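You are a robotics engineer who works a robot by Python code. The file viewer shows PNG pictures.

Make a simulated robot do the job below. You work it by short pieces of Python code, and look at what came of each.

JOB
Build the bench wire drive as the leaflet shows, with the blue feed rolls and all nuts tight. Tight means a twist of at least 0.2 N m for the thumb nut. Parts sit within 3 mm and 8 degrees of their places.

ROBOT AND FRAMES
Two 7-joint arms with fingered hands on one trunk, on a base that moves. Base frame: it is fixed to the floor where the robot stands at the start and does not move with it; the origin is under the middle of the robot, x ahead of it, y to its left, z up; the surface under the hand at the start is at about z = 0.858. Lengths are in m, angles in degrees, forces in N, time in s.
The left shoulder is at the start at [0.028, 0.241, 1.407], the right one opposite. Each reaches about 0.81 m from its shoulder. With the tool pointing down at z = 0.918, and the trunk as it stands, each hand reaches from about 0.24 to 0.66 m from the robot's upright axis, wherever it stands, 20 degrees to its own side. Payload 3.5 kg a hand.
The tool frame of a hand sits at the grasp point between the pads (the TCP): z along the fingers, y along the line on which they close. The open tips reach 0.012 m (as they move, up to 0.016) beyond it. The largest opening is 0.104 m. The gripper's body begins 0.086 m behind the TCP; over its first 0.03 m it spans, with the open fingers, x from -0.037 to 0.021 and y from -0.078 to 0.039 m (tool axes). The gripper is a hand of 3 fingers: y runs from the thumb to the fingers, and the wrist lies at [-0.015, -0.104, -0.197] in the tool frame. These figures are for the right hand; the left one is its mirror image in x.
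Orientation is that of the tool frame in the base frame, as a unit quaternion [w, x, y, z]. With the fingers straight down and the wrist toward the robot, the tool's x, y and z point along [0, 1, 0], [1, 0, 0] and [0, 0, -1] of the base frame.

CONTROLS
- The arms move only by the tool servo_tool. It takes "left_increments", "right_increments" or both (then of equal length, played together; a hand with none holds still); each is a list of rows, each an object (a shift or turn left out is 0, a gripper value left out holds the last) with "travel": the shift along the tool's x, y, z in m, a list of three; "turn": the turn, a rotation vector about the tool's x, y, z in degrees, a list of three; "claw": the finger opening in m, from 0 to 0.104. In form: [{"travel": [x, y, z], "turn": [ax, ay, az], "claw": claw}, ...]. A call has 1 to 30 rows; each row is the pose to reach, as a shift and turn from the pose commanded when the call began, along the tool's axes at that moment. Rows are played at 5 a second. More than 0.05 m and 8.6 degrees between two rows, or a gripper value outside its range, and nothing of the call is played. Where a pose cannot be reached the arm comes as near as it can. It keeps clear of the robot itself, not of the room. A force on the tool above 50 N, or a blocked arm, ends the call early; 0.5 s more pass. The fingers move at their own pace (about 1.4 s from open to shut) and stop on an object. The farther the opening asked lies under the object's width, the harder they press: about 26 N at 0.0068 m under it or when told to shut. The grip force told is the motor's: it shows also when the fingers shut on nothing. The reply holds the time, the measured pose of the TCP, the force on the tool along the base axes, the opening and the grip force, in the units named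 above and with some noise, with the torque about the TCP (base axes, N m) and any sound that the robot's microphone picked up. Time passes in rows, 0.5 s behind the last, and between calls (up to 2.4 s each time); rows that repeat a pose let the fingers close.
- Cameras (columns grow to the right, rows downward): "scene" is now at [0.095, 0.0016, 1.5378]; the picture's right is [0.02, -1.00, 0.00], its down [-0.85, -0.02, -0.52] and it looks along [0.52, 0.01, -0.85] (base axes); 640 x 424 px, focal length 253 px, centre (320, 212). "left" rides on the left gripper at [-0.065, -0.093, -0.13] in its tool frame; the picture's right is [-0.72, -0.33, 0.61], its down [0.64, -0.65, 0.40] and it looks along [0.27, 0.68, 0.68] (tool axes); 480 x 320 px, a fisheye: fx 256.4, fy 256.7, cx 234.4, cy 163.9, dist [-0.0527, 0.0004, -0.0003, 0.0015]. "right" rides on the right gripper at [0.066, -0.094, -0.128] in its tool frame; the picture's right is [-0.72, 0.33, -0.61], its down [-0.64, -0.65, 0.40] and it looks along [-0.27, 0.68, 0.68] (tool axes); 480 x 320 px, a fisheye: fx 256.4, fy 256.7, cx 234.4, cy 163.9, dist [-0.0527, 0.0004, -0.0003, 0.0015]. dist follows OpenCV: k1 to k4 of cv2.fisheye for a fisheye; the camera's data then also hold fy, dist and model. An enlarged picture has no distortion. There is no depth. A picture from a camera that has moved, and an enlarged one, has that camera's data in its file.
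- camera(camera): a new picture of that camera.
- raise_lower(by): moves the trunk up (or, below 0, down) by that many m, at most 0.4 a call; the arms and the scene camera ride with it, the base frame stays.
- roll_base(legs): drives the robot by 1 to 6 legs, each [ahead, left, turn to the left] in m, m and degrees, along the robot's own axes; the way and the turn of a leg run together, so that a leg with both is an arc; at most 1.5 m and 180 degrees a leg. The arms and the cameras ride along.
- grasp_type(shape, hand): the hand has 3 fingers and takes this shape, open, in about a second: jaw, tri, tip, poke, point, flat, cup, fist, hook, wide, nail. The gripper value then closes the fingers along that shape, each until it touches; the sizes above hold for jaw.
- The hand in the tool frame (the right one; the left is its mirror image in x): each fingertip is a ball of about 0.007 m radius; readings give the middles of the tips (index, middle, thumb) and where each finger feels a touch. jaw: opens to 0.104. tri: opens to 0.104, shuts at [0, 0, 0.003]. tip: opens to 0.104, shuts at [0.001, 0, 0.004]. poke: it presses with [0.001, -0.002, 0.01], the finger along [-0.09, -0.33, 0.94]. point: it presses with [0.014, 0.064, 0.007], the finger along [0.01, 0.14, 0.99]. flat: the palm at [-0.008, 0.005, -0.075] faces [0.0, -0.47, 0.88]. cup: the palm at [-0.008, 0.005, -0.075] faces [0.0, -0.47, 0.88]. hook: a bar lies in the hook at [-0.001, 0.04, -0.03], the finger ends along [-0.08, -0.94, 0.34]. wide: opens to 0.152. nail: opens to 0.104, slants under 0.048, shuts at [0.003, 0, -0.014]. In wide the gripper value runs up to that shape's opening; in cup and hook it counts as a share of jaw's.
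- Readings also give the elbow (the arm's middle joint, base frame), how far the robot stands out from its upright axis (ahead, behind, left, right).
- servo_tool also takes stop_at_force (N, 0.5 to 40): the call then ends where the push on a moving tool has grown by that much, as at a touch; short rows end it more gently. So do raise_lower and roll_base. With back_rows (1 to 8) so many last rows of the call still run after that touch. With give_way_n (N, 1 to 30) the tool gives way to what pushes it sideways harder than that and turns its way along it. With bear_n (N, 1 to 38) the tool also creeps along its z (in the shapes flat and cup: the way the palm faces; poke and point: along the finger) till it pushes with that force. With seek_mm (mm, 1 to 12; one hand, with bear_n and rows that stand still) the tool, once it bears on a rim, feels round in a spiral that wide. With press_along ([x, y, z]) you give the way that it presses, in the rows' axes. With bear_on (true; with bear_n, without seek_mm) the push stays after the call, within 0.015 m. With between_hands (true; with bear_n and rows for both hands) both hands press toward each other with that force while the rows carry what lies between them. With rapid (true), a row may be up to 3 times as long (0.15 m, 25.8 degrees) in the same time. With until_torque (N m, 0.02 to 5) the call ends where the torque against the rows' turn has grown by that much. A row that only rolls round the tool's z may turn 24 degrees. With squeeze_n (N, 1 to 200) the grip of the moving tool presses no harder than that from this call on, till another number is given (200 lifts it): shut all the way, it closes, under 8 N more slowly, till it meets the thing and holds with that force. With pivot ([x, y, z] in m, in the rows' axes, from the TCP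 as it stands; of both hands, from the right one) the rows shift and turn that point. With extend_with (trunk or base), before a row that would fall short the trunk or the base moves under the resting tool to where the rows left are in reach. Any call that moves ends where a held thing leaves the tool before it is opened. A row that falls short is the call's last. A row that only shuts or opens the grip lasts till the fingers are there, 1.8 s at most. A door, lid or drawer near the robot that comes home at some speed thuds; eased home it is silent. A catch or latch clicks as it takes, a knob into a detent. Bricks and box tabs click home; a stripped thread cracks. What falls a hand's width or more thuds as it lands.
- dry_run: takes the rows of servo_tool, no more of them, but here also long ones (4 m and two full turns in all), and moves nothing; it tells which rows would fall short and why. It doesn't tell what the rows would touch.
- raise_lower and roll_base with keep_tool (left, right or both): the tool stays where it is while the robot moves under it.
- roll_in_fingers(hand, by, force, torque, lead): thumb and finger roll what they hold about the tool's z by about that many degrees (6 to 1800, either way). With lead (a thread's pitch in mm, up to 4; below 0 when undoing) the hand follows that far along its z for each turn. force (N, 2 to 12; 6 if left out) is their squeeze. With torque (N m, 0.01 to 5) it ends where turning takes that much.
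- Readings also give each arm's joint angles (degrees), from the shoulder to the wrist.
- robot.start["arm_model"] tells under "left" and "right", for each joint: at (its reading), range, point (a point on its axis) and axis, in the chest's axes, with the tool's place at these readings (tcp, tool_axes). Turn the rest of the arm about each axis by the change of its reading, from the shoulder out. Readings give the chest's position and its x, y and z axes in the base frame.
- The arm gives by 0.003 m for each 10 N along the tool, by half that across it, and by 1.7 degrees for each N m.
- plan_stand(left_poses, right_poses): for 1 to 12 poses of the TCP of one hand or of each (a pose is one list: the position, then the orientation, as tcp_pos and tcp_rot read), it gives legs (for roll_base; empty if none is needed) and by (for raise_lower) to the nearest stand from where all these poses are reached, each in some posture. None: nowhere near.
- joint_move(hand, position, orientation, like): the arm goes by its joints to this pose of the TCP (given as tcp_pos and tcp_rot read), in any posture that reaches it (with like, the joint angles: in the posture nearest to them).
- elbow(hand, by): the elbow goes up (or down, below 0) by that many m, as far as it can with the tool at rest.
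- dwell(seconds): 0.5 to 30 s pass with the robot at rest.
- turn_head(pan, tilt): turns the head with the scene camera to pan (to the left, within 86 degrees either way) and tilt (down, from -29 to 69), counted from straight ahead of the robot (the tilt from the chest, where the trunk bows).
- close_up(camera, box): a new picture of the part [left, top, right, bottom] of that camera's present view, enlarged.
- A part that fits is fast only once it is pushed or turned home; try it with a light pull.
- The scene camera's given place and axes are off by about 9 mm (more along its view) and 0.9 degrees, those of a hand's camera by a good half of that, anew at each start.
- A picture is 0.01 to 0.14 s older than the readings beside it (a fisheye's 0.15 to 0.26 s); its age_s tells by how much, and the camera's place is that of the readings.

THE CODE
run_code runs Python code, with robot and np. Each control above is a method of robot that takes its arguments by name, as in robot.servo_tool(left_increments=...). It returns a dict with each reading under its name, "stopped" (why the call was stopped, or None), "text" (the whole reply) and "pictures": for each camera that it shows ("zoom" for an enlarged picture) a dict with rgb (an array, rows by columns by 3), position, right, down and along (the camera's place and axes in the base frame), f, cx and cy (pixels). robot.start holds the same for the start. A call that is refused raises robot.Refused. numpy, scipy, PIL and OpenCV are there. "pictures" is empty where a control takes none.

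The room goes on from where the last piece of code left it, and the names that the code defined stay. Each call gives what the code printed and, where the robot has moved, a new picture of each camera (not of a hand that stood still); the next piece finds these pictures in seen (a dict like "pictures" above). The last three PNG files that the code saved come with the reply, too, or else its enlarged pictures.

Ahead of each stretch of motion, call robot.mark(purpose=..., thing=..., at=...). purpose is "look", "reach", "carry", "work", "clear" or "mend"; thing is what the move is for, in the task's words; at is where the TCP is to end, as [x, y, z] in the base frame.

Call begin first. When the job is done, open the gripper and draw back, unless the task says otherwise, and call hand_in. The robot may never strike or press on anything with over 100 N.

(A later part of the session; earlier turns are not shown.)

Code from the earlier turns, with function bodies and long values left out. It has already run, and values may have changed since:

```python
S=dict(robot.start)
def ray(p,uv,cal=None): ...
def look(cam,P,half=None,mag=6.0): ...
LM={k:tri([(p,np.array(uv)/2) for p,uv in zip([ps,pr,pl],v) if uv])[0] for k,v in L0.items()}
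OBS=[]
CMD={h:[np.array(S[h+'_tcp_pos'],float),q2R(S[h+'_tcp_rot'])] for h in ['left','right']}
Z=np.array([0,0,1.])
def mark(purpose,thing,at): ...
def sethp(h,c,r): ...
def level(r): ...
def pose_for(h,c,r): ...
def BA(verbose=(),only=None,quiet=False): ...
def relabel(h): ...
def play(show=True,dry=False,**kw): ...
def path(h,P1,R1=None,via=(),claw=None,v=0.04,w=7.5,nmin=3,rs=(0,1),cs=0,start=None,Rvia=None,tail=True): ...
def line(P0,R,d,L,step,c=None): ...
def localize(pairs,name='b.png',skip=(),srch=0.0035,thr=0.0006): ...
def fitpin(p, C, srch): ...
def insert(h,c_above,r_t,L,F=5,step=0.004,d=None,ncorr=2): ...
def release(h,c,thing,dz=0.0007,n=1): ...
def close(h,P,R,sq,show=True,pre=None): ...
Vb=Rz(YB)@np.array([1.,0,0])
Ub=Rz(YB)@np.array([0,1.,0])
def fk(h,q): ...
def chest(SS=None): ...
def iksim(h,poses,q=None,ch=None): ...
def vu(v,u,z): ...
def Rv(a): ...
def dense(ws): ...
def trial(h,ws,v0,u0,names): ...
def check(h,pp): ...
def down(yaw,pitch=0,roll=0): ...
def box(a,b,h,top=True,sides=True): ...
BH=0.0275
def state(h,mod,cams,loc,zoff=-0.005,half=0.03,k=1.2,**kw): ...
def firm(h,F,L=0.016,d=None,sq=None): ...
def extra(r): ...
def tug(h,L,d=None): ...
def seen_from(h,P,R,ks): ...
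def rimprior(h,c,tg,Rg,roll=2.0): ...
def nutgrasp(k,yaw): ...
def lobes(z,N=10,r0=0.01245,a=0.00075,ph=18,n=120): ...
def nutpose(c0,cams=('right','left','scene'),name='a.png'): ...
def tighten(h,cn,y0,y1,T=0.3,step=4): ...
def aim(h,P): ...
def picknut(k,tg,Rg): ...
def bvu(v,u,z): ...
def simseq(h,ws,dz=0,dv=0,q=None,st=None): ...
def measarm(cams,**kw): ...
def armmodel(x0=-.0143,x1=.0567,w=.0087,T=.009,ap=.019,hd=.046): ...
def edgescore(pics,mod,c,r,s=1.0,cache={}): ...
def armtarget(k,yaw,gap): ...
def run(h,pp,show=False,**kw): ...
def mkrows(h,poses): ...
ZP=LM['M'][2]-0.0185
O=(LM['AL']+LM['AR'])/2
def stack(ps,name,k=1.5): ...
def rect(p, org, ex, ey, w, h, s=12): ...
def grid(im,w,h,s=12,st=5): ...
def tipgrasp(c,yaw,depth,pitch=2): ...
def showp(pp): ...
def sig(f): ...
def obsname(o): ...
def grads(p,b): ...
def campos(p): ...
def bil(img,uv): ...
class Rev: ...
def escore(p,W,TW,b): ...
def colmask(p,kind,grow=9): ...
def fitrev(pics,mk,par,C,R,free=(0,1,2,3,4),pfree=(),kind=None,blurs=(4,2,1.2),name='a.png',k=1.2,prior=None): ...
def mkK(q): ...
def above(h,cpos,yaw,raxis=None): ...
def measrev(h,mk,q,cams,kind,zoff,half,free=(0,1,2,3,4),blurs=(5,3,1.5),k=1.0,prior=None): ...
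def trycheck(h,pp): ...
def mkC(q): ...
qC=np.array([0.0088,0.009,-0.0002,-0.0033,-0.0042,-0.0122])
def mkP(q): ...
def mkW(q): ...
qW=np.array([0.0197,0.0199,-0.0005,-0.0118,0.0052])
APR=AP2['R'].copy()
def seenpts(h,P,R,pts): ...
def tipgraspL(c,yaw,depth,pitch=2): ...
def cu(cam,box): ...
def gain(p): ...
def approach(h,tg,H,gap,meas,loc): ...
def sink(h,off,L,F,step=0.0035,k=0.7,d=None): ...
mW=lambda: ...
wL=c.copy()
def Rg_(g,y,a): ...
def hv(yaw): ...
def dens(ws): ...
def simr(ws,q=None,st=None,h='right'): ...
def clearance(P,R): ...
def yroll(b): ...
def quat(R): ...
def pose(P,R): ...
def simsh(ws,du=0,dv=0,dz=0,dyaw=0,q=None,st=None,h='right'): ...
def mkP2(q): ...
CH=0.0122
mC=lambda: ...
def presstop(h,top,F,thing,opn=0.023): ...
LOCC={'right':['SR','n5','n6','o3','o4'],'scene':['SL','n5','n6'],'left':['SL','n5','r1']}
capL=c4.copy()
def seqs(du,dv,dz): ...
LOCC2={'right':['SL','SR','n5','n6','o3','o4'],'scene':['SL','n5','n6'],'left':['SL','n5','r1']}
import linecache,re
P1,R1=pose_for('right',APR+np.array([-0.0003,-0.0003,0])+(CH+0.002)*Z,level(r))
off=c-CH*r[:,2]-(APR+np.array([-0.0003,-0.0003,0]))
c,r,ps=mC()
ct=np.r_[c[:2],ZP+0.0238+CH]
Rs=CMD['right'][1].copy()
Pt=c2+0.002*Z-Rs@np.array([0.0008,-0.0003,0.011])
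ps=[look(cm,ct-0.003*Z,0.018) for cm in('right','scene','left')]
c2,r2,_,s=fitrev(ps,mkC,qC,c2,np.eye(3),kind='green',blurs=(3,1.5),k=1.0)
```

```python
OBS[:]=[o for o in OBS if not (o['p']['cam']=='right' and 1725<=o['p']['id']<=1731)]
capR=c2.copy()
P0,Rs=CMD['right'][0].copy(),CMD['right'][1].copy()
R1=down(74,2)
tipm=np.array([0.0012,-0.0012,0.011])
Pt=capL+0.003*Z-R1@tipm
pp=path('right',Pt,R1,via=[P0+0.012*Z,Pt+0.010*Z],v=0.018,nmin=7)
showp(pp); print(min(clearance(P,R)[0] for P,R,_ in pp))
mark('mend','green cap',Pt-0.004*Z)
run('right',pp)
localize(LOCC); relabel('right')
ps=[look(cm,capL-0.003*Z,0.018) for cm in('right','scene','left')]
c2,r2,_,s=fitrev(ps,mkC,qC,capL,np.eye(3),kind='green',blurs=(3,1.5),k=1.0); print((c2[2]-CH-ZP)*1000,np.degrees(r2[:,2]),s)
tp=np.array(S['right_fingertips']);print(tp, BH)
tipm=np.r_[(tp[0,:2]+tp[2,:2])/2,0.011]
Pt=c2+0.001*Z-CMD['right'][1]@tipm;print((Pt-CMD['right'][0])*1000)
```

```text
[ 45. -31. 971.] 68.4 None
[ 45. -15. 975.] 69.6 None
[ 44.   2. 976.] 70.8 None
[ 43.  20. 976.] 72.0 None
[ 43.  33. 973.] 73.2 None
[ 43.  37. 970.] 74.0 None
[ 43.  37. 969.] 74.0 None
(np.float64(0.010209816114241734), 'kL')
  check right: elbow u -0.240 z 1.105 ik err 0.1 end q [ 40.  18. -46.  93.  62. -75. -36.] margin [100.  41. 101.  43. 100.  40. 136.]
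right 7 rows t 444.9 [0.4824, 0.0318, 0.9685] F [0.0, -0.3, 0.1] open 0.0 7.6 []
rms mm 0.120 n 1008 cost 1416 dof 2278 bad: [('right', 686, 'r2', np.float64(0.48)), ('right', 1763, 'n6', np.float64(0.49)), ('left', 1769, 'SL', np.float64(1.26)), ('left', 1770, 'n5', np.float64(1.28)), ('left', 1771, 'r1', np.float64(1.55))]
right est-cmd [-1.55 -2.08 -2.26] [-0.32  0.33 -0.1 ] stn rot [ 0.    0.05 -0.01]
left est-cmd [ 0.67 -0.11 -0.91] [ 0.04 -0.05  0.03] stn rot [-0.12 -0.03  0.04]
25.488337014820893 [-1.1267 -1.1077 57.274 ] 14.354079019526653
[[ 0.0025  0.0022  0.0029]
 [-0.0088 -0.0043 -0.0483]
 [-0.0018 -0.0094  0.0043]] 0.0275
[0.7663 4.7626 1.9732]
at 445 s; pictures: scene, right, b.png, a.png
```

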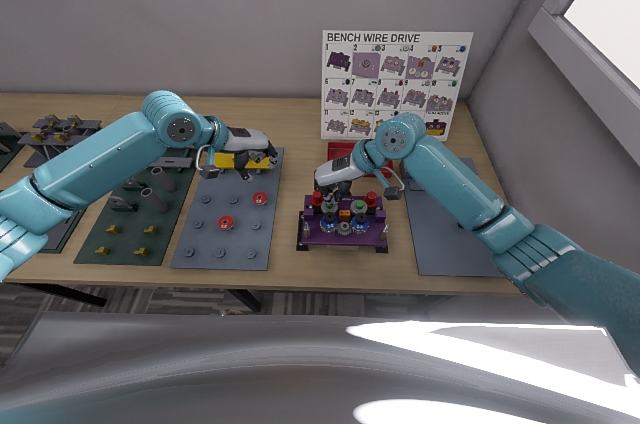

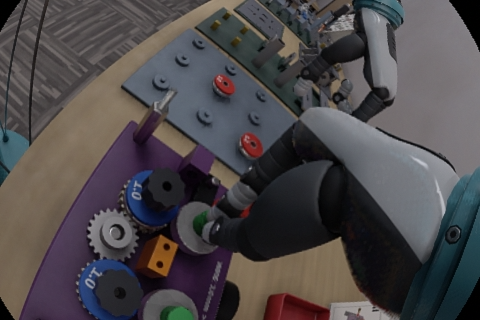

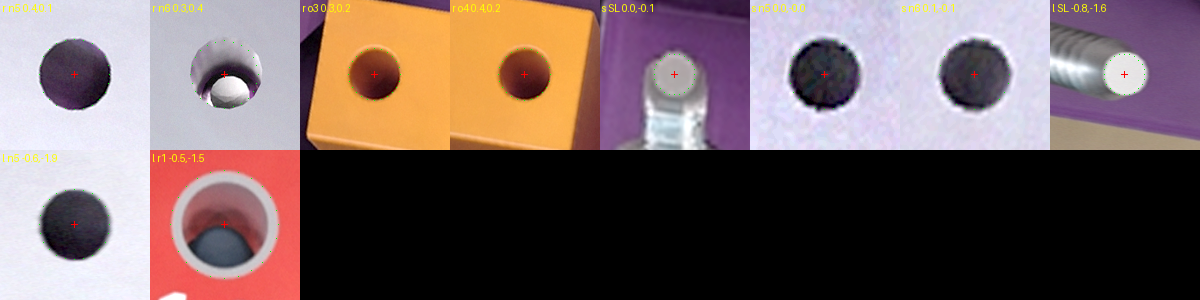

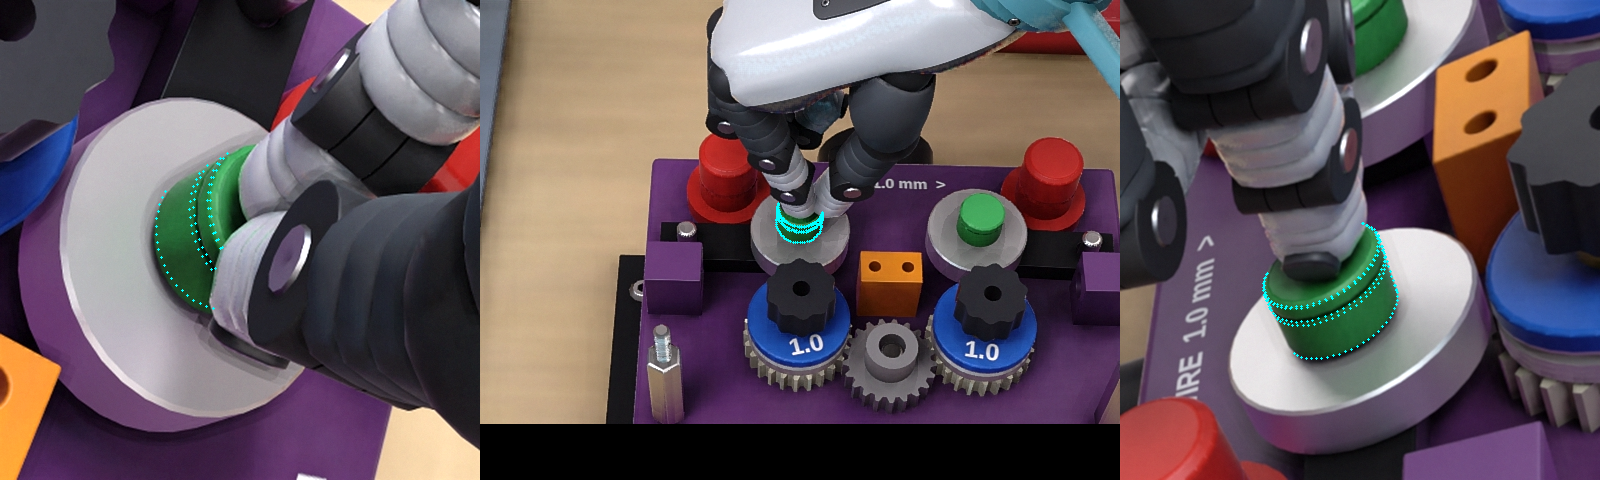

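```python
BA(quiet=True)
_localize=localize
def localize(pairs,**kw):
    n0=len(OBS); _localize(pairs,**kw)
    ws=0
    for o in OBS[n0:]:
        t,d=ray(o['p'],o['uv']); v=LM[o['name']]-t; ws=max(ws,np.linalg.norm(v-(v@d)*d))
    if ws>0.0005: print('re-solving',ws); BA(quiet=True)
print(ray(OBS[-1]['p'],OBS[-1]['uv']))
ps=[look(cm,capL-0.003*Z,0.018) for cm in('right','scene','left')]
c2,r2,_,s=fitrev(ps,mkC,qC,capL,np.eye(3),kind='green',blurs=(3,1.5),k=1.0); print((c2[2]-CH-ZP)*1000,np.degrees(r2[:,2]),s,(c2-capL)*1000)
relabel('right')
Pt=c2+0.001*Z-CMD['right'][1]@tipm;print((Pt-CMD['right'][0])*1000)
```

```text
rms mm 0.090 n 1008 cost 1280 dof 2278 bad: [('left', 143, 'SL', np.float64(0.48)), ('right', 686, 'r2', np.float64(0.47))]
(array([0.4575, 0.2317, 1.1207]), array([ 0.4409, -0.0688, -0.8949]))
24.168280749143012 [-0.3839 -0.7114 57.2901] 15.753522162099987 [0.0256 0.1568 0.3375]
[1.4939 4.8345 0.6531]
at 445 s; pictures: a.png
```

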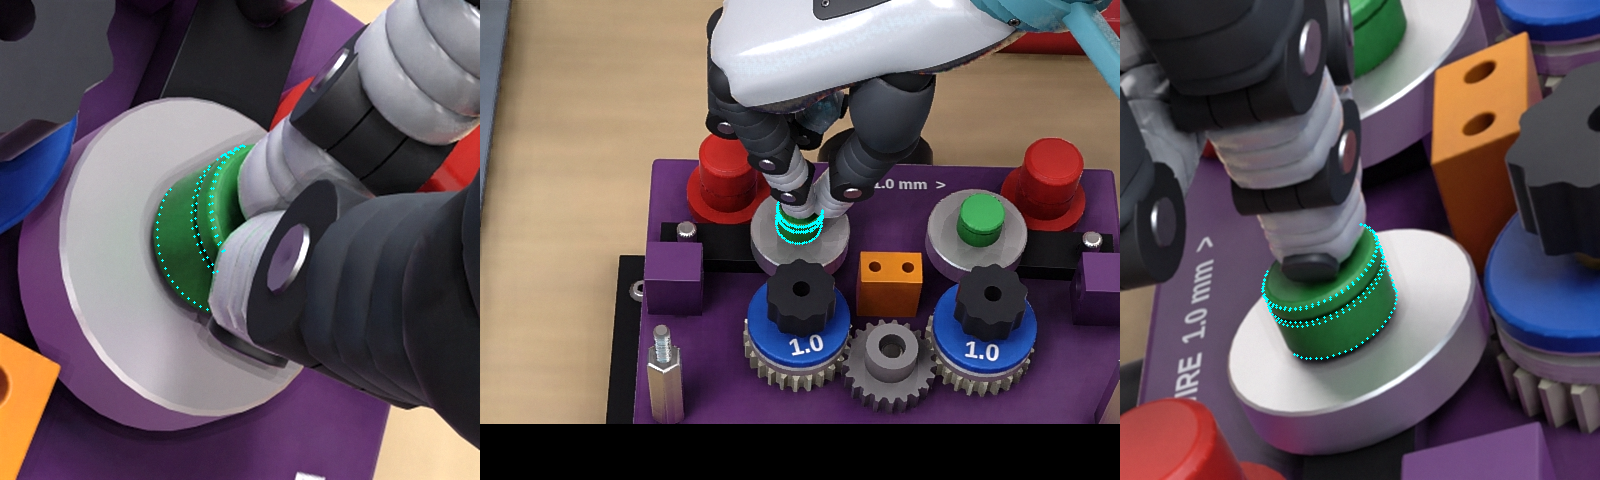

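```python
P0,Rs=CMD['right'][0].copy(),CMD['right'][1].copy()
Pt=P0+np.array([0.0013,0.0040,0.002])
mark('mend','green cap',Pt-0.004*Z)
play(right=[(P0+0.002*Z,Rs,None),(Pt,Rs,None)]+line(Pt,Rs,-Z,0.0275,0.0025),stop_at_force=34,show=False)
print(S['stopped'],extra(S),S['right_force'],S['right_fingertips'])
localize(LOCC); relabel('right')
ps=[look(cm,capL-0.003*Z,0.018) for cm in('right','scene','left')]
c2,r2,_,s=fitrev(ps,mkC,qC,capL-0.0007*Z,np.eye(3),kind='green',blurs=(4,2,1.5),k=1.0); print((c2[2]-CH-ZP)*1000,np.degrees(r2[:,2]),s)
```

```text
stopped in row 12 (right hand): the force on the tool changed by as much as was asked; the commanded pose now lies on the row's line, as far along as the tool got [] [-0.1, -2.5, 3.7] [[0.0023, -0.0004, 0.003], [-0.0095, -0.0023, -0.0581], [-0.0018, -0.0094, 0.0043]]
rms mm 0.093 n 1018 cost 1325 dof 2304 bad: [('left', 143, 'SL', np.float64(0.48)), ('right', 686, 'r2', np.float64(0.47)), ('right', 1782, 'n6', np.float64(0.73))]
drop right n6 0.73
rms mm 0.090 n 1017 cost 1309 dof 2302 bad: [('left', 143, 'SL', np.float64(0.48)), ('right', 686, 'r2', np.float64(0.47))]
right est-cmd [ 1.46 -0.06 -0.72] [ 0.02 -0.13 -0.03] stn rot [0.03 0.04 0.01]
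left est-cmd [ 0.83 -0.37 -0.4 ] [ 0.04 -0.08  0.09] stn rot [-0.1  -0.08 -0.05]
22.843825558796603 [ 0.5104  3.3997 57.1926] 14.700728989723004
at 448 s; pictures: scene, right, b.png, a.png
```

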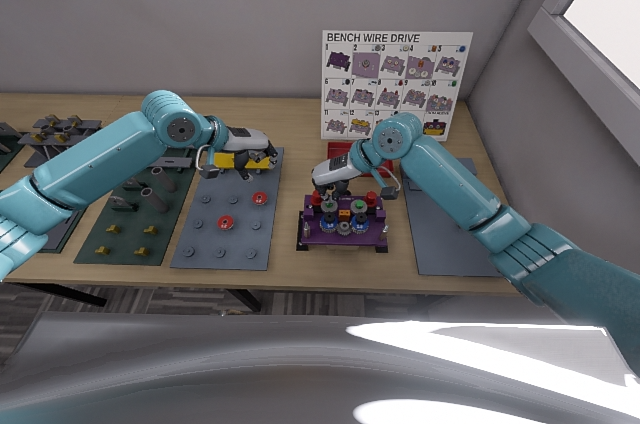

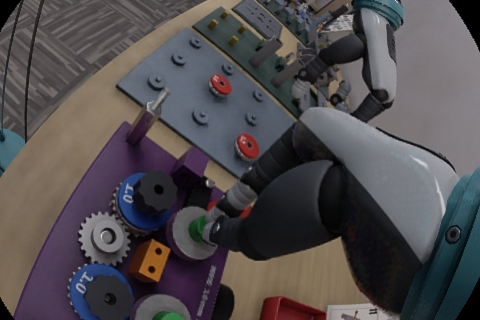

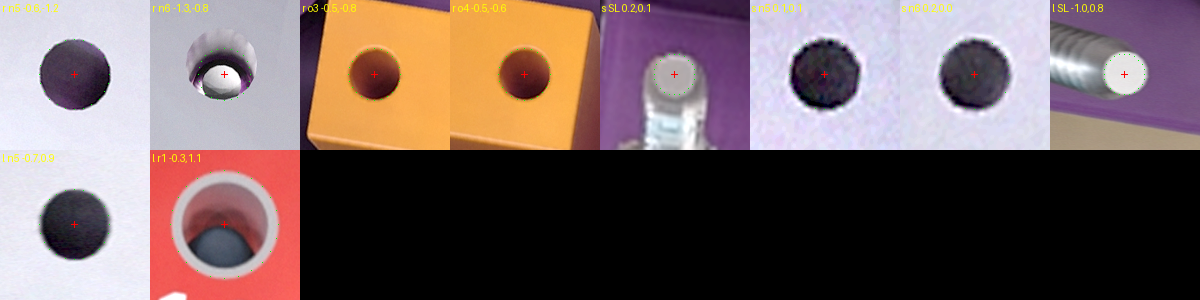

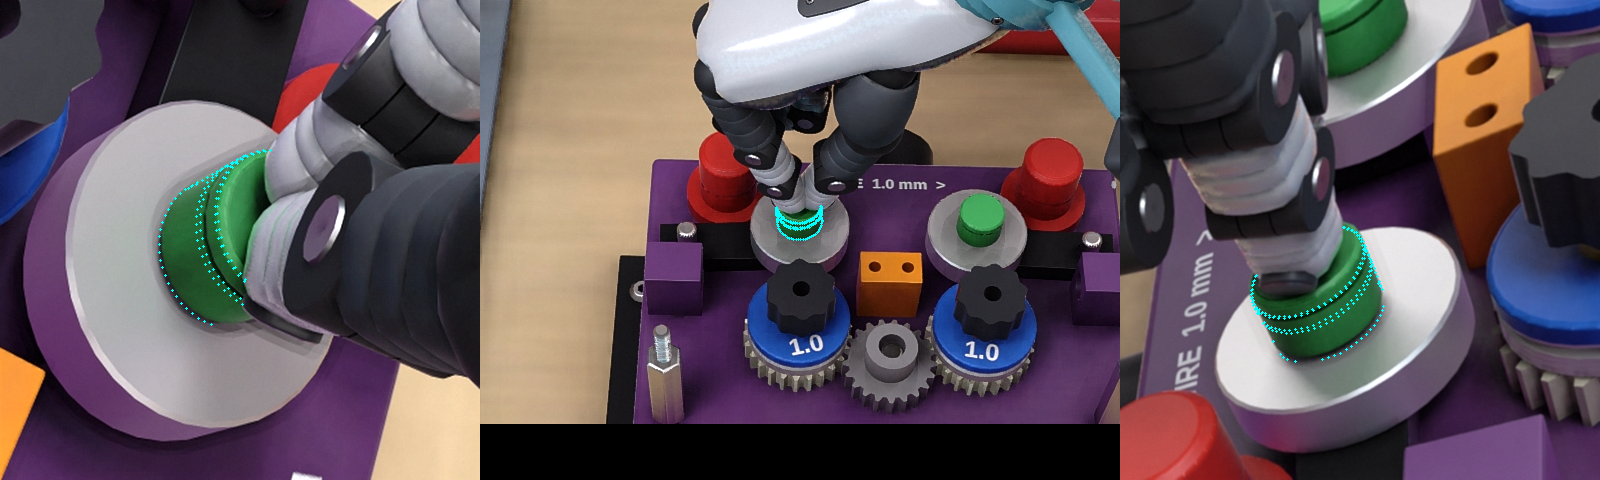

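```python
ps=[look(cm,capL-0.006*Z,0.012) for cm in('right','scene','left')]
for h0 in (22.5,23.2,23.9):
    c0=np.r_[capL[:2],ZP+h0/1000+CH]
    c2,r2,_,s=fitrev(ps,mkC,qC,c0,np.eye(3),free=(0,1,2),kind='green',blurs=(2,1.5),k=1.0,name=None); print(h0,round((c2[2]-CH-ZP)*1000,2),np.round((c2-capL)*1000,2),round(s,2))
c2,r2,_,s=fitrev(ps,mkC,qC,c2,np.eye(3),kind='green',blurs=(2,1.5),k=1.0,name='a.png'); print(round((c2[2]-CH-ZP)*1000,2),np.degrees(r2[:,2]),round(s,2))
ps2=[look(cm,capR-0.006*Z,0.012) for cm in('right','scene','left')]
c3,r3,_,s=fitrev(ps2,mkC,qC,capR,np.eye(3),kind='green',blurs=(3,1.5),k=1.0,name='b.png'); print('right cap',round((c3[2]-CH-ZP)*1000,2),np.degrees(r3[:,2]),round(s,2))
stack([gain(ps[2]),gain(ps2[2])],'c.png',1.8)
```

```text
22.5 22.16 [-3.34  1.16 -1.67] 7.84
23.2 21.39 [-2.31  0.71 -2.44] 7.83
23.9 25.34 [ 2.62 -0.03  1.51] 13.33
24.41 [ 6.674  -3.5664 56.7939] 14.79
right cap 22.66 [ 0.5111 -0.0251 57.2935] 18.94
at 448 s; pictures: a.png, b.png, c.png
```

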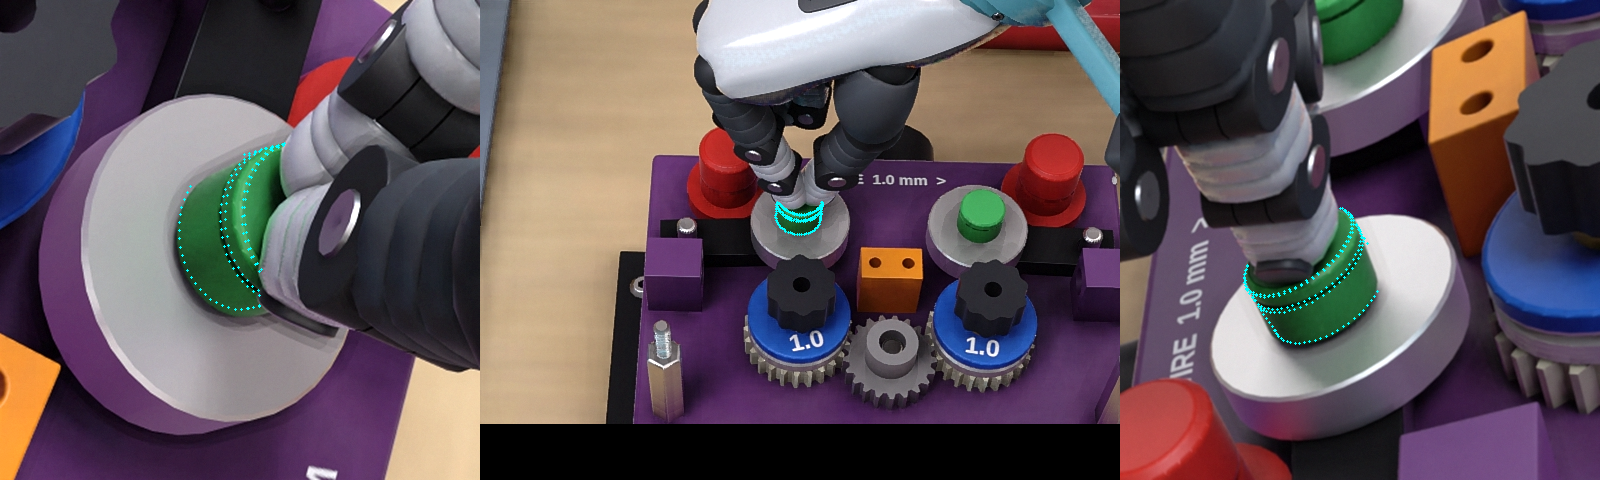

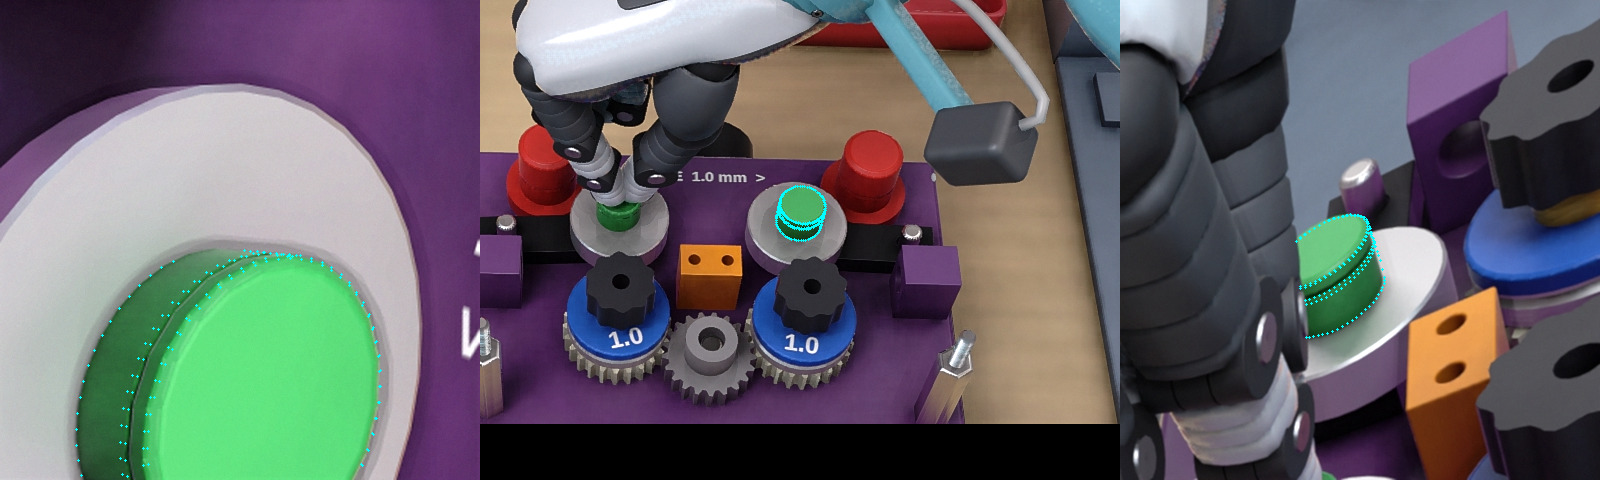

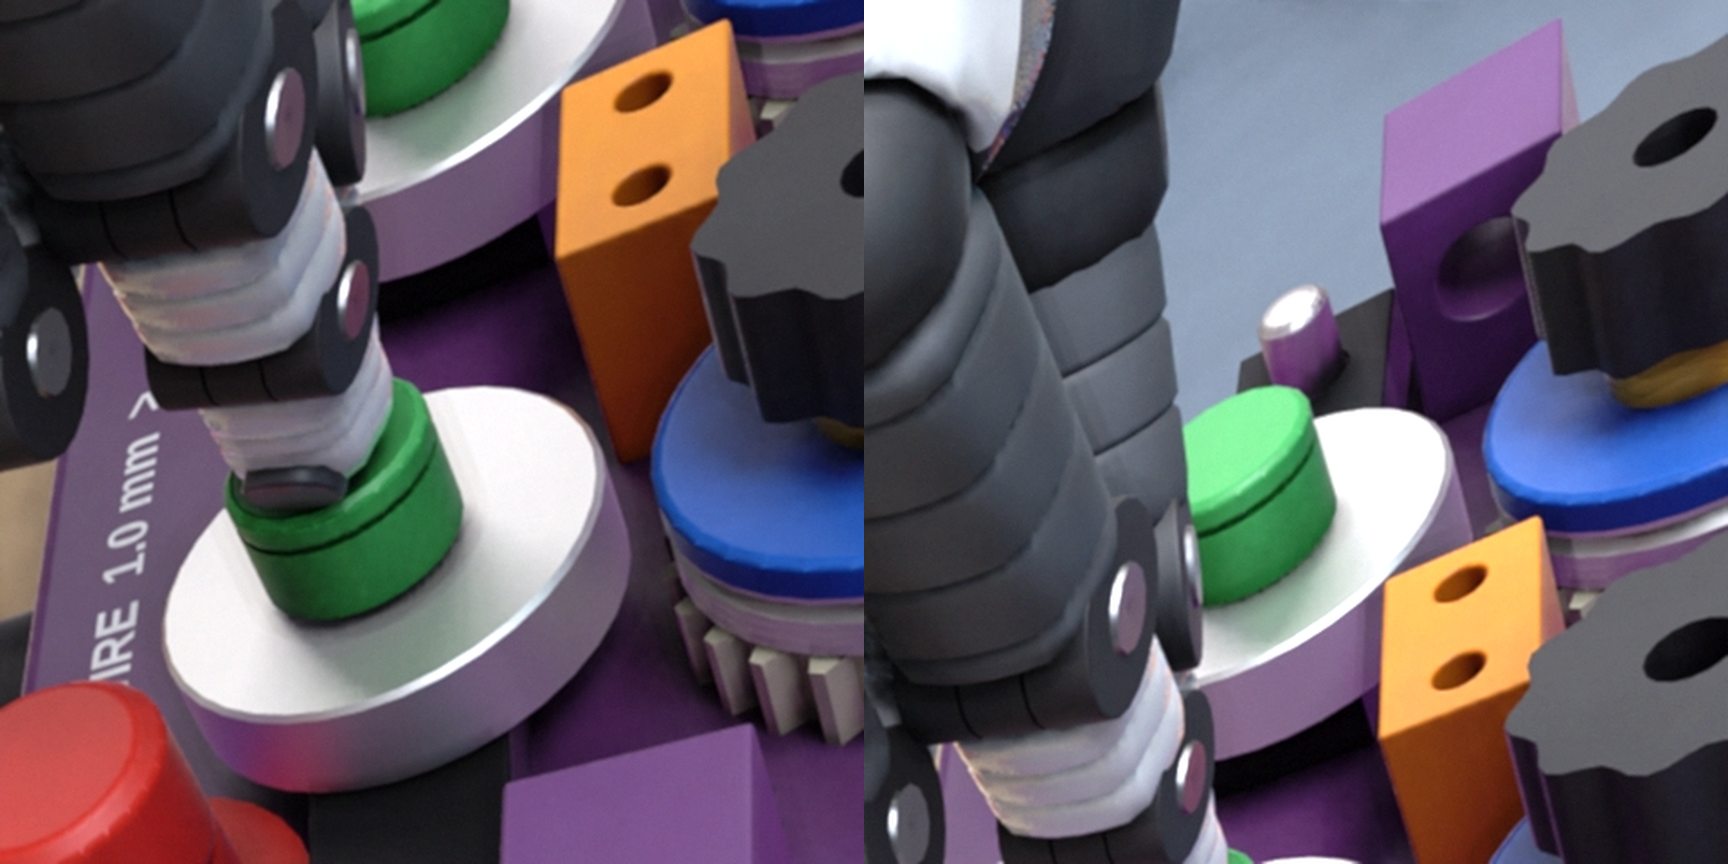

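```python
ps=[look(cm,capL-0.008*Z,0.026) for cm in('right','scene','left')]
w4,rw4,_,s=fitrev(ps,mkW,qW,wL+0.0015*Vb,np.eye(3),blurs=(4,2,1.5),k=1.0,name='b.png'); print('roller',np.round(np.r_[(w4-O)@Vb,(w4-O)@Ub,w4[2]-ZP]*1000,2),np.degrees(rw4[:,2]),s)
for h0 in (22.5,23.2,23.9):
    c0=np.r_[w4[:2],ZP+h0/1000+CH]
    c2,r2,_,s=fitrev(ps,mkC,qC,c0,np.eye(3),free=(0,1,2),kind='green',blurs=(2,1.5),k=1.0,name=None); print(h0,round((c2[2]-CH-ZP)*1000,2),np.round((c2-w4)*1000,2),round(s,2))
c2,r2,_,s=fitrev(ps,mkC,qC,c2,np.eye(3),kind='green',blurs=(2,1.5),k=1.0,name='a.png'); print(round((c2[2]-CH-ZP)*1000,2),np.degrees(r2[:,2]),round(s,2))
```

```text
roller [43.7  36.15 22.17] [-1.0274 -0.6579 57.2828] 25.61447633124546
22.5 21.88 [ 0.59  0.59 11.91] 12.01
23.2 23.98 [ 0.43  0.6  14.01] 15.63
23.9 23.98 [ 0.43  0.59 14.01] 15.63
23.98 [-0.1391 -0.857  57.2892] 15.62
at 448 s; pictures: b.png, a.png
```

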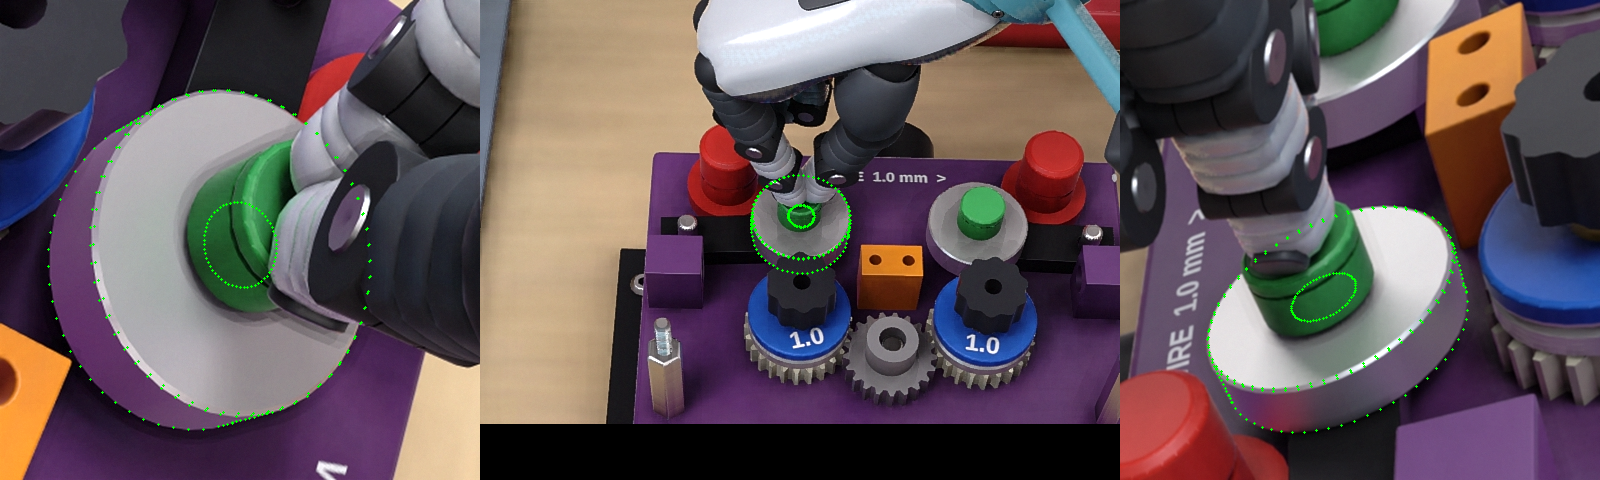

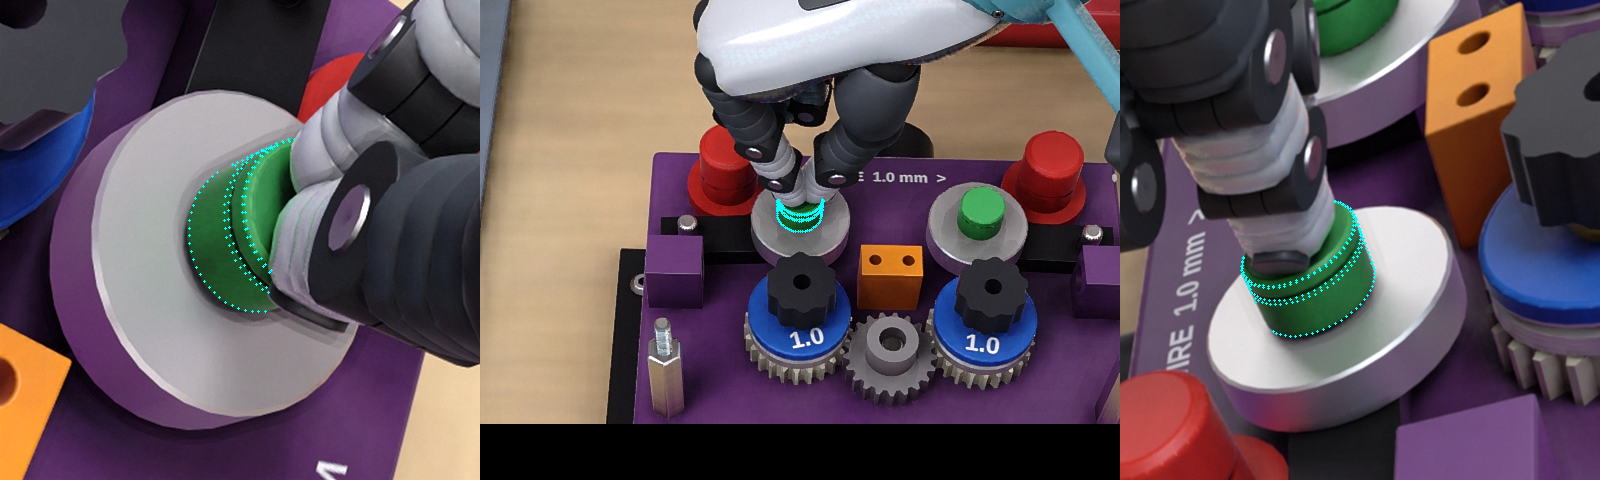

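```python
Pc=CMD['right'][0].copy();Rs=CMD['right'][1].copy()
Pg=c2-0.0036*Z-Rs@np.array([0.0008,-0.0003,0.0035])
mark('mend','green cap',Pg)
play(right=[(Pc+0.002*Z,Rs,0.027),(Pc+0.002*Z,Rs,0.027),(Pc+0.5*(Pg-Pc),Rs,None),(Pg+0.0015*Z,Rs,None),(Pg+0.0005*Z,Rs,None)],show=False)
print(S['stopped'],S['right_force'],S.get('right_touch'),S['right_opening'],extra(S))
localize(LOCC); relabel('right')
ps=[look(cm,c2-0.008*Z,0.026) for cm in('right','scene','left')]
c2,r2,_,s=fitrev(ps,mkC,qC,c2,np.eye(3),kind='green',blurs=(3,1.5),k=1.0,name='a.png'); print(round((c2[2]-CH-ZP)*1000,2),np.degrees(r2[:,2]),round(s,2),np.round(np.r_[(c2-O)@Vb,(c2-O)@Ub]*1000,2))
Pg=c2-0.0036*Z-Rs@np.array([0.0008,-0.0003,0.0035]);print((Pg-CMD['right'][0])*1000)
close('right',Pg,Rs,12)
localize(LOCC); relabel('right'); sethp('right',c2,r2); c,r,ps=mC(); print((c[2]-CH-ZP)*1000,extra(S))
```

```text
None [0.2, 0.6, 0.5] None 0.0312 []
rms mm 0.092 n 1027 cost 1364 dof 2328 bad: [('left', 143, 'SL', np.float64(0.48)), ('right', 686, 'r2', np.float64(0.47)), ('right', 1806, 'n5', np.float64(0.57))]
right est-cmd [-0.25  2.95  0.82] [0.27 0.16 0.02] stn rot [ 0.18  0.06 -0.01]
left est-cmd [ 0.34  0.1  -0.16] [ 0.1   0.18 -0.18] stn rot [ 0.01  0.1  -0.09]
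re-solving 0.0005660418102954494
rms mm 0.092 n 1027 cost 1363 dof 2328 bad: [('left', 143, 'SL', np.float64(0.49)), ('right', 686, 'r2', np.float64(0.47)), ('right', 1806, 'n5', np.float64(0.55))]
23.95 [ 3.2977  0.9513 57.1929] 20.5 [43.08 36.13]
[-0.7803 -3.4096 -1.3171]
grip 0.0149 11.4 F [-0.1, 1.1, 1.2] tips [[0.0001, 0.0127, 0.0048], [-0.008, -0.0039, -0.0543], [0.0003, -0.0143, 0.0009]] touch [[0.0005, 0.0094, 0.0025], None, [0.0, -0.0102, 0.0035]] None
rms mm 0.092 n 1037 cost 1374 dof 2354 bad: [('left', 143, 'SL', np.float64(0.49)), ('right', 686, 'r2', np.float64(0.47)), ('right', 1806, 'n5', np.float64(0.55))]
right est-cmd [-1.76 -1.06 -2.12] [ 0.13  0.17 -0.06] stn rot [ 0.06  0.05 -0.  ]
left est-cmd [ 0.35 -0.35 -0.42] [ 0.07  0.02 -0.03] stn rot [-0.06  0.03  0.04]
in hand [-0.64  1.39 -2.16] tilt (np.float64(3.77), np.float64(-3.27))
part [0.4837 0.0324 0.9555] moved [-0.08 -0.6   0.12] axis [ 0.15 -1.09 57.29] score 16.60
in hand [-0.74  0.79 -2.3 ] tilt (np.float64(0.93), np.float64(-0.81))
24.070032614780246 []
at 452 s; pictures: scene, right, b.png, a.png
```

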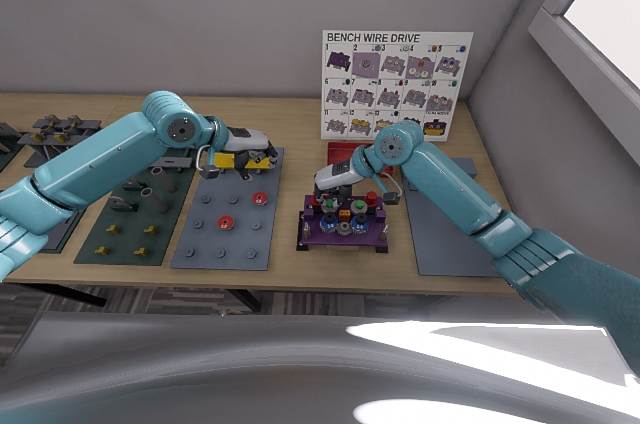

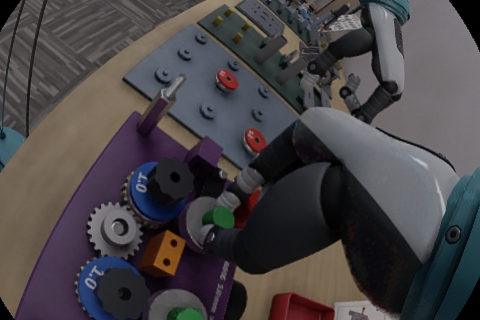

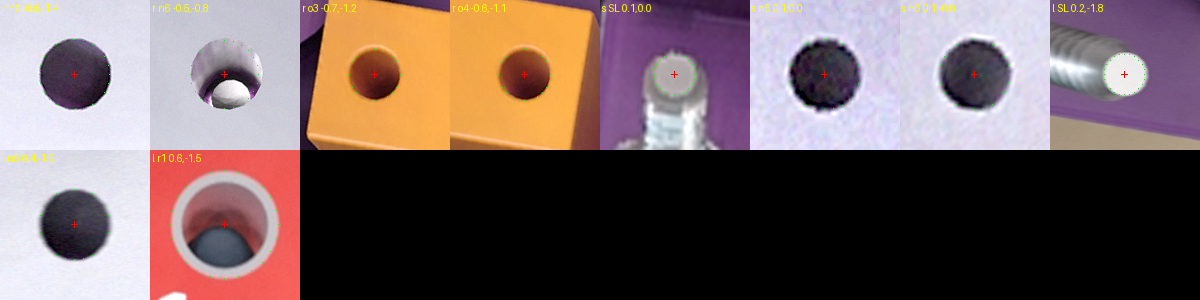

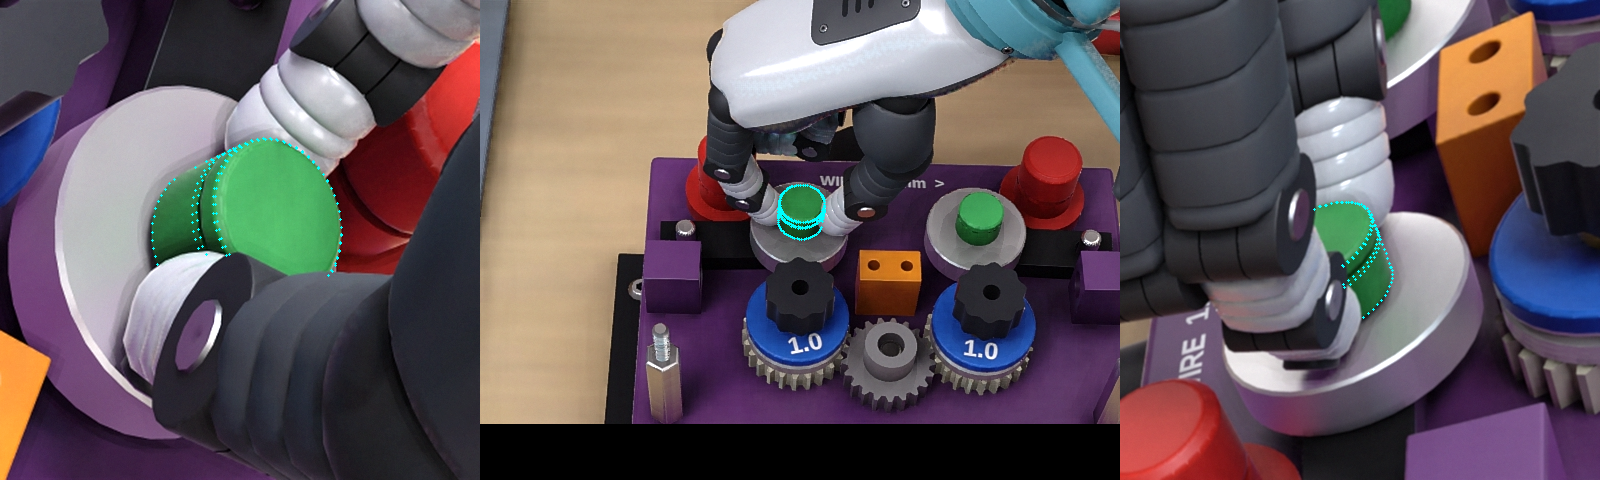

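```python
P0,Rs=CMD['right'][0].copy(),CMD['right'][1].copy()
P0=P0-0.0013*Vb
E=bvu(0.0415,0.092,ZP)
def tl(a,up=0): return (E+Rv(-a)@(P0-E)+up*Z,Rv(-a)@Rs,None)
rows=[tl(0),tl(1.5),tl(3),tl(4,0.0005),tl(4.5,0.002),tl(4.5,0.004),tl(4.5,0.004),tl(4.5,0.004)]
for P,R,_ in rows: print(np.round((P-P0)*1000,1))
mark('mend','green cap',rows[-1][0])
play(right=rows,stop_at_force=6,show=False); print(S['stopped'],extra(S),S['right_force'],S.get('right_mean force'))
localize(LOCC); relabel('right'); c,r,ps=mC(); print('cap bottom',(c[2]-CH-ZP)*1000)
ps=[look(cm,capL-0.008*Z,0.03) for cm in('right','scene','left')]
best=None
for dz in (0,0.003,0.006):
    o=fitrev(ps,mkW,qW,wL+dz*Z,np.eye(3),blurs=(4,2,1.5),k=1.0,name=None)
    if best is None or o[3]>best[3]: best=o
w4,rw4,_,s=fitrev(ps,mkW,qW,best[0],best[1],blurs=(1.5,),k=1.0,name='c.png'); print('roller',np.round(np.r_[(w4-O)@Vb,(w4-O)@Ub,w4[2]-ZP]*1000,2),np.degrees(rw4[:,2]),s)
```

```text
[0. 0. 0.]
[0.2 0.9 1.5]
[0.3 1.8 2.9]
[0.4 2.5 4.4]
[0.5 2.8 6.4]
[0.5 2.8 8.4]
[0.5 2.8 8.4]
[0.5 2.8 8.4]
None [] [0.5, 0.7, -4.2] [0.51, 1.0, -4.16]
rms mm 0.094 n 1047 cost 1395 dof 2377 bad: [('left', 143, 'SL', np.float64(0.49)), ('right', 686, 'r2', np.float64(0.47)), ('right', 1806, 'n5', np.float64(0.55)), ('right', 1839, 'n6', np.float64(0.59))]
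right est-cmd [ 1.15  0.14 -1.86] [-0.22 -0.    0.11] stn rot [ 0.05 -0.08 -0.04]
left est-cmd [ 0.55 -0.41 -0.58] [ 0.07  0.03 -0.04] stn rot [-0.05  0.03  0.05]
re-solving 0.0005854082575977982
rms mm 0.094 n 1047 cost 1395 dof 2377 bad: [('left', 143, 'SL', np.float64(0.5)), ('right', 686, 'r2', np.float64(0.47)), ('right', 1806, 'n5', np.float64(0.56)), ('right', 1839, 'n6', np.float64(0.58))]
part [0.4841 0.0357 0.9618] moved [ 0.08 -0.04 -0.19] axis [-0.42  5.03 57.07] score 15.77
in hand [-0.83  0.79 -2.11] tilt (np.float64(1.97), np.float64(0.85))
cap bottom 30.348860544491263
roller [42.96 37.77 28.86] [-2.4603  4.1099 57.0952] 20.9155955802414
at 453 s; pictures: scene, right, b.png, a.png, c.png
```

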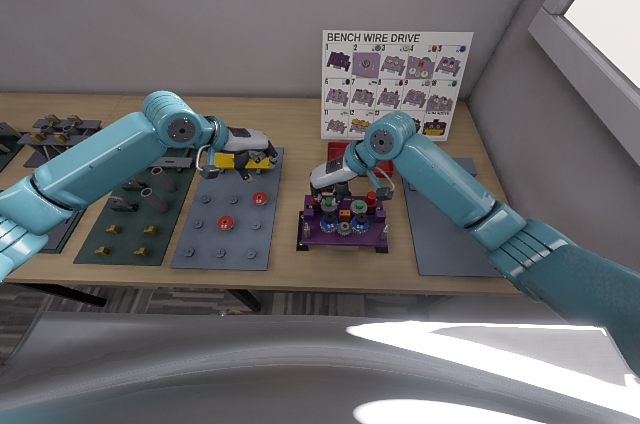

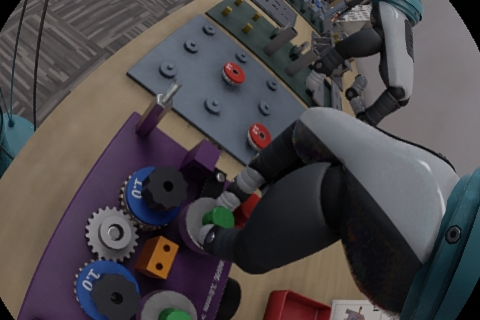

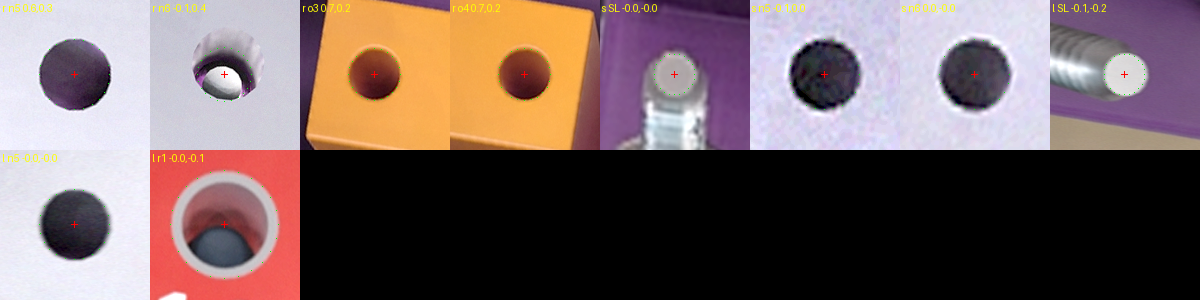

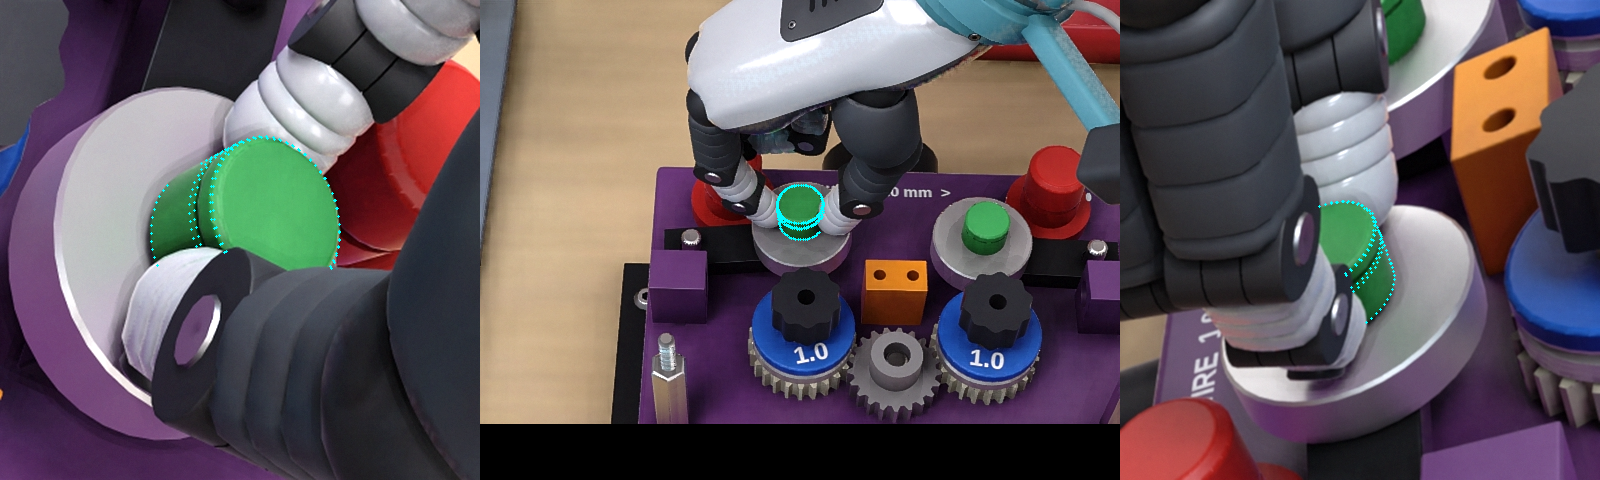

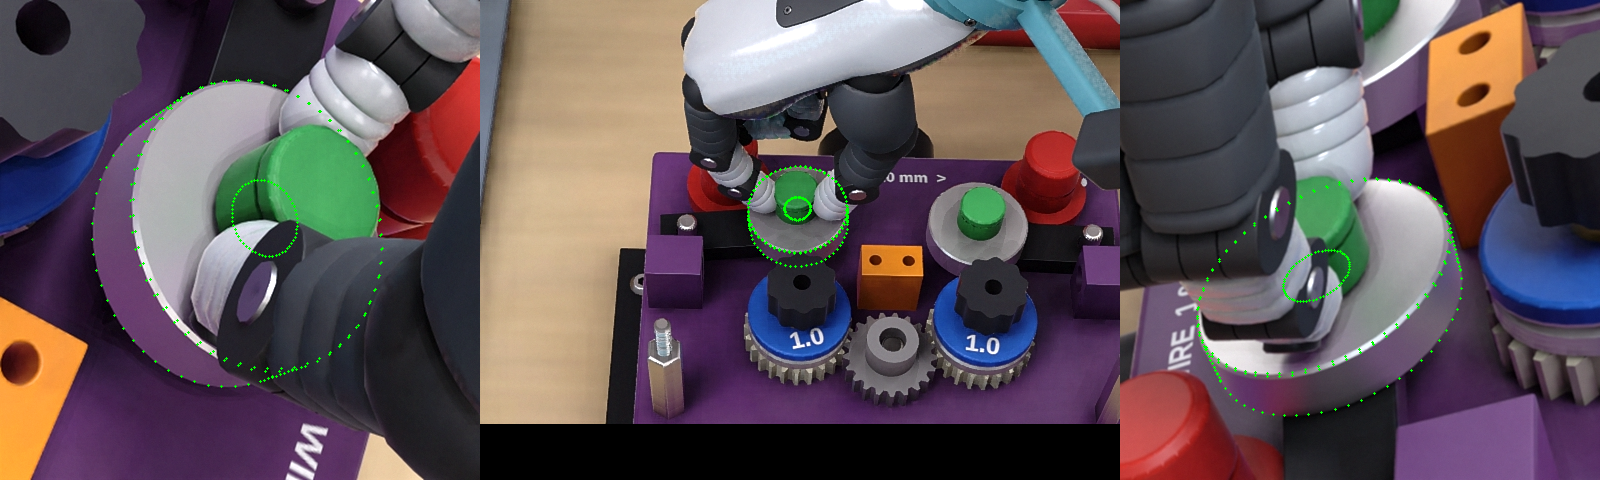

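```python
P0,Rs=CMD['right'][0].copy(),CMD['right'][1].copy()
mark('mend','green cap',P0+0.005*Z)
play(right=line(P0,Rs,Z,0.005,0.00125)+[(P0+0.005*Z,Rs,None)]*2,stop_at_force=8,show=False); print(S['stopped'],extra(S),S['right_force'],S.get('right_mean force'),S['right_opening'],S['right_finger_force'])
LOCC={'right':['SR','n5','o3','o4'],'scene':['SL','n5','n6'],'left':['SL','n5','r1']}
localize(LOCC); relabel('right'); c,r,ps=mC(); print('cap bottom',(c[2]-CH-ZP)*1000)
ps=[look(cm,capL-0.006*Z,0.03) for cm in('right','scene','left')]
best=None
for dz in (0,0.004,0.008):
    o=fitrev(ps,mkW,qW,wL+dz*Z+0.001*Vb,Rv(-dz*600),blurs=(4,2,1.5),k=1.0,name=None)
    if best is None or o[3]>best[3]: best=o
w4,rw4,_,s=fitrev(ps,mkW,qW,best[0],best[1],blurs=(1.5,),k=1.0,name='c.png'); print('roller',np.round(np.r_[(w4-O)@Vb,(w4-O)@Ub,w4[2]-ZP]*1000,2),np.degrees(rw4[:,2]),s)
```

```text
None ['heard: pop'] [0.7, 0.9, -0.5] [0.19, -0.05, 0.02] 0.0142 12.5
rms mm 0.094 n 1056 cost 1411 dof 2398 bad: [('left', 143, 'SL', np.float64(0.5)), ('right', 686, 'r2', np.float64(0.47)), ('right', 1806, 'n5', np.float64(0.56)), ('right', 1839, 'n6', np.float64(0.58))]
right est-cmd [-0.2  -0.94  2.61] [ 0.17 -0.06 -0.08] stn rot [ 0.05 -0.03  0.03]
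left est-cmd [ 0.26 -0.67 -0.17] [ 0.06  0.02 -0.06] stn rot [-0.02  0.03  0.05]
part [0.4843 0.0347 0.9698] moved [ 0.4  -0.05  0.32] axis [ 0.71  5.49 57.03] score 17.05
in hand [-1.23  0.83 -2.43] tilt (np.float64(2.9), np.float64(-0.12))
cap bottom 38.29052969882074
roller [43.85 36.31 22.14] [-1.1603 -0.5979 57.2809] 25.941703958418756
at 455 s; pictures: scene, right, b.png, a.png, c.png
```

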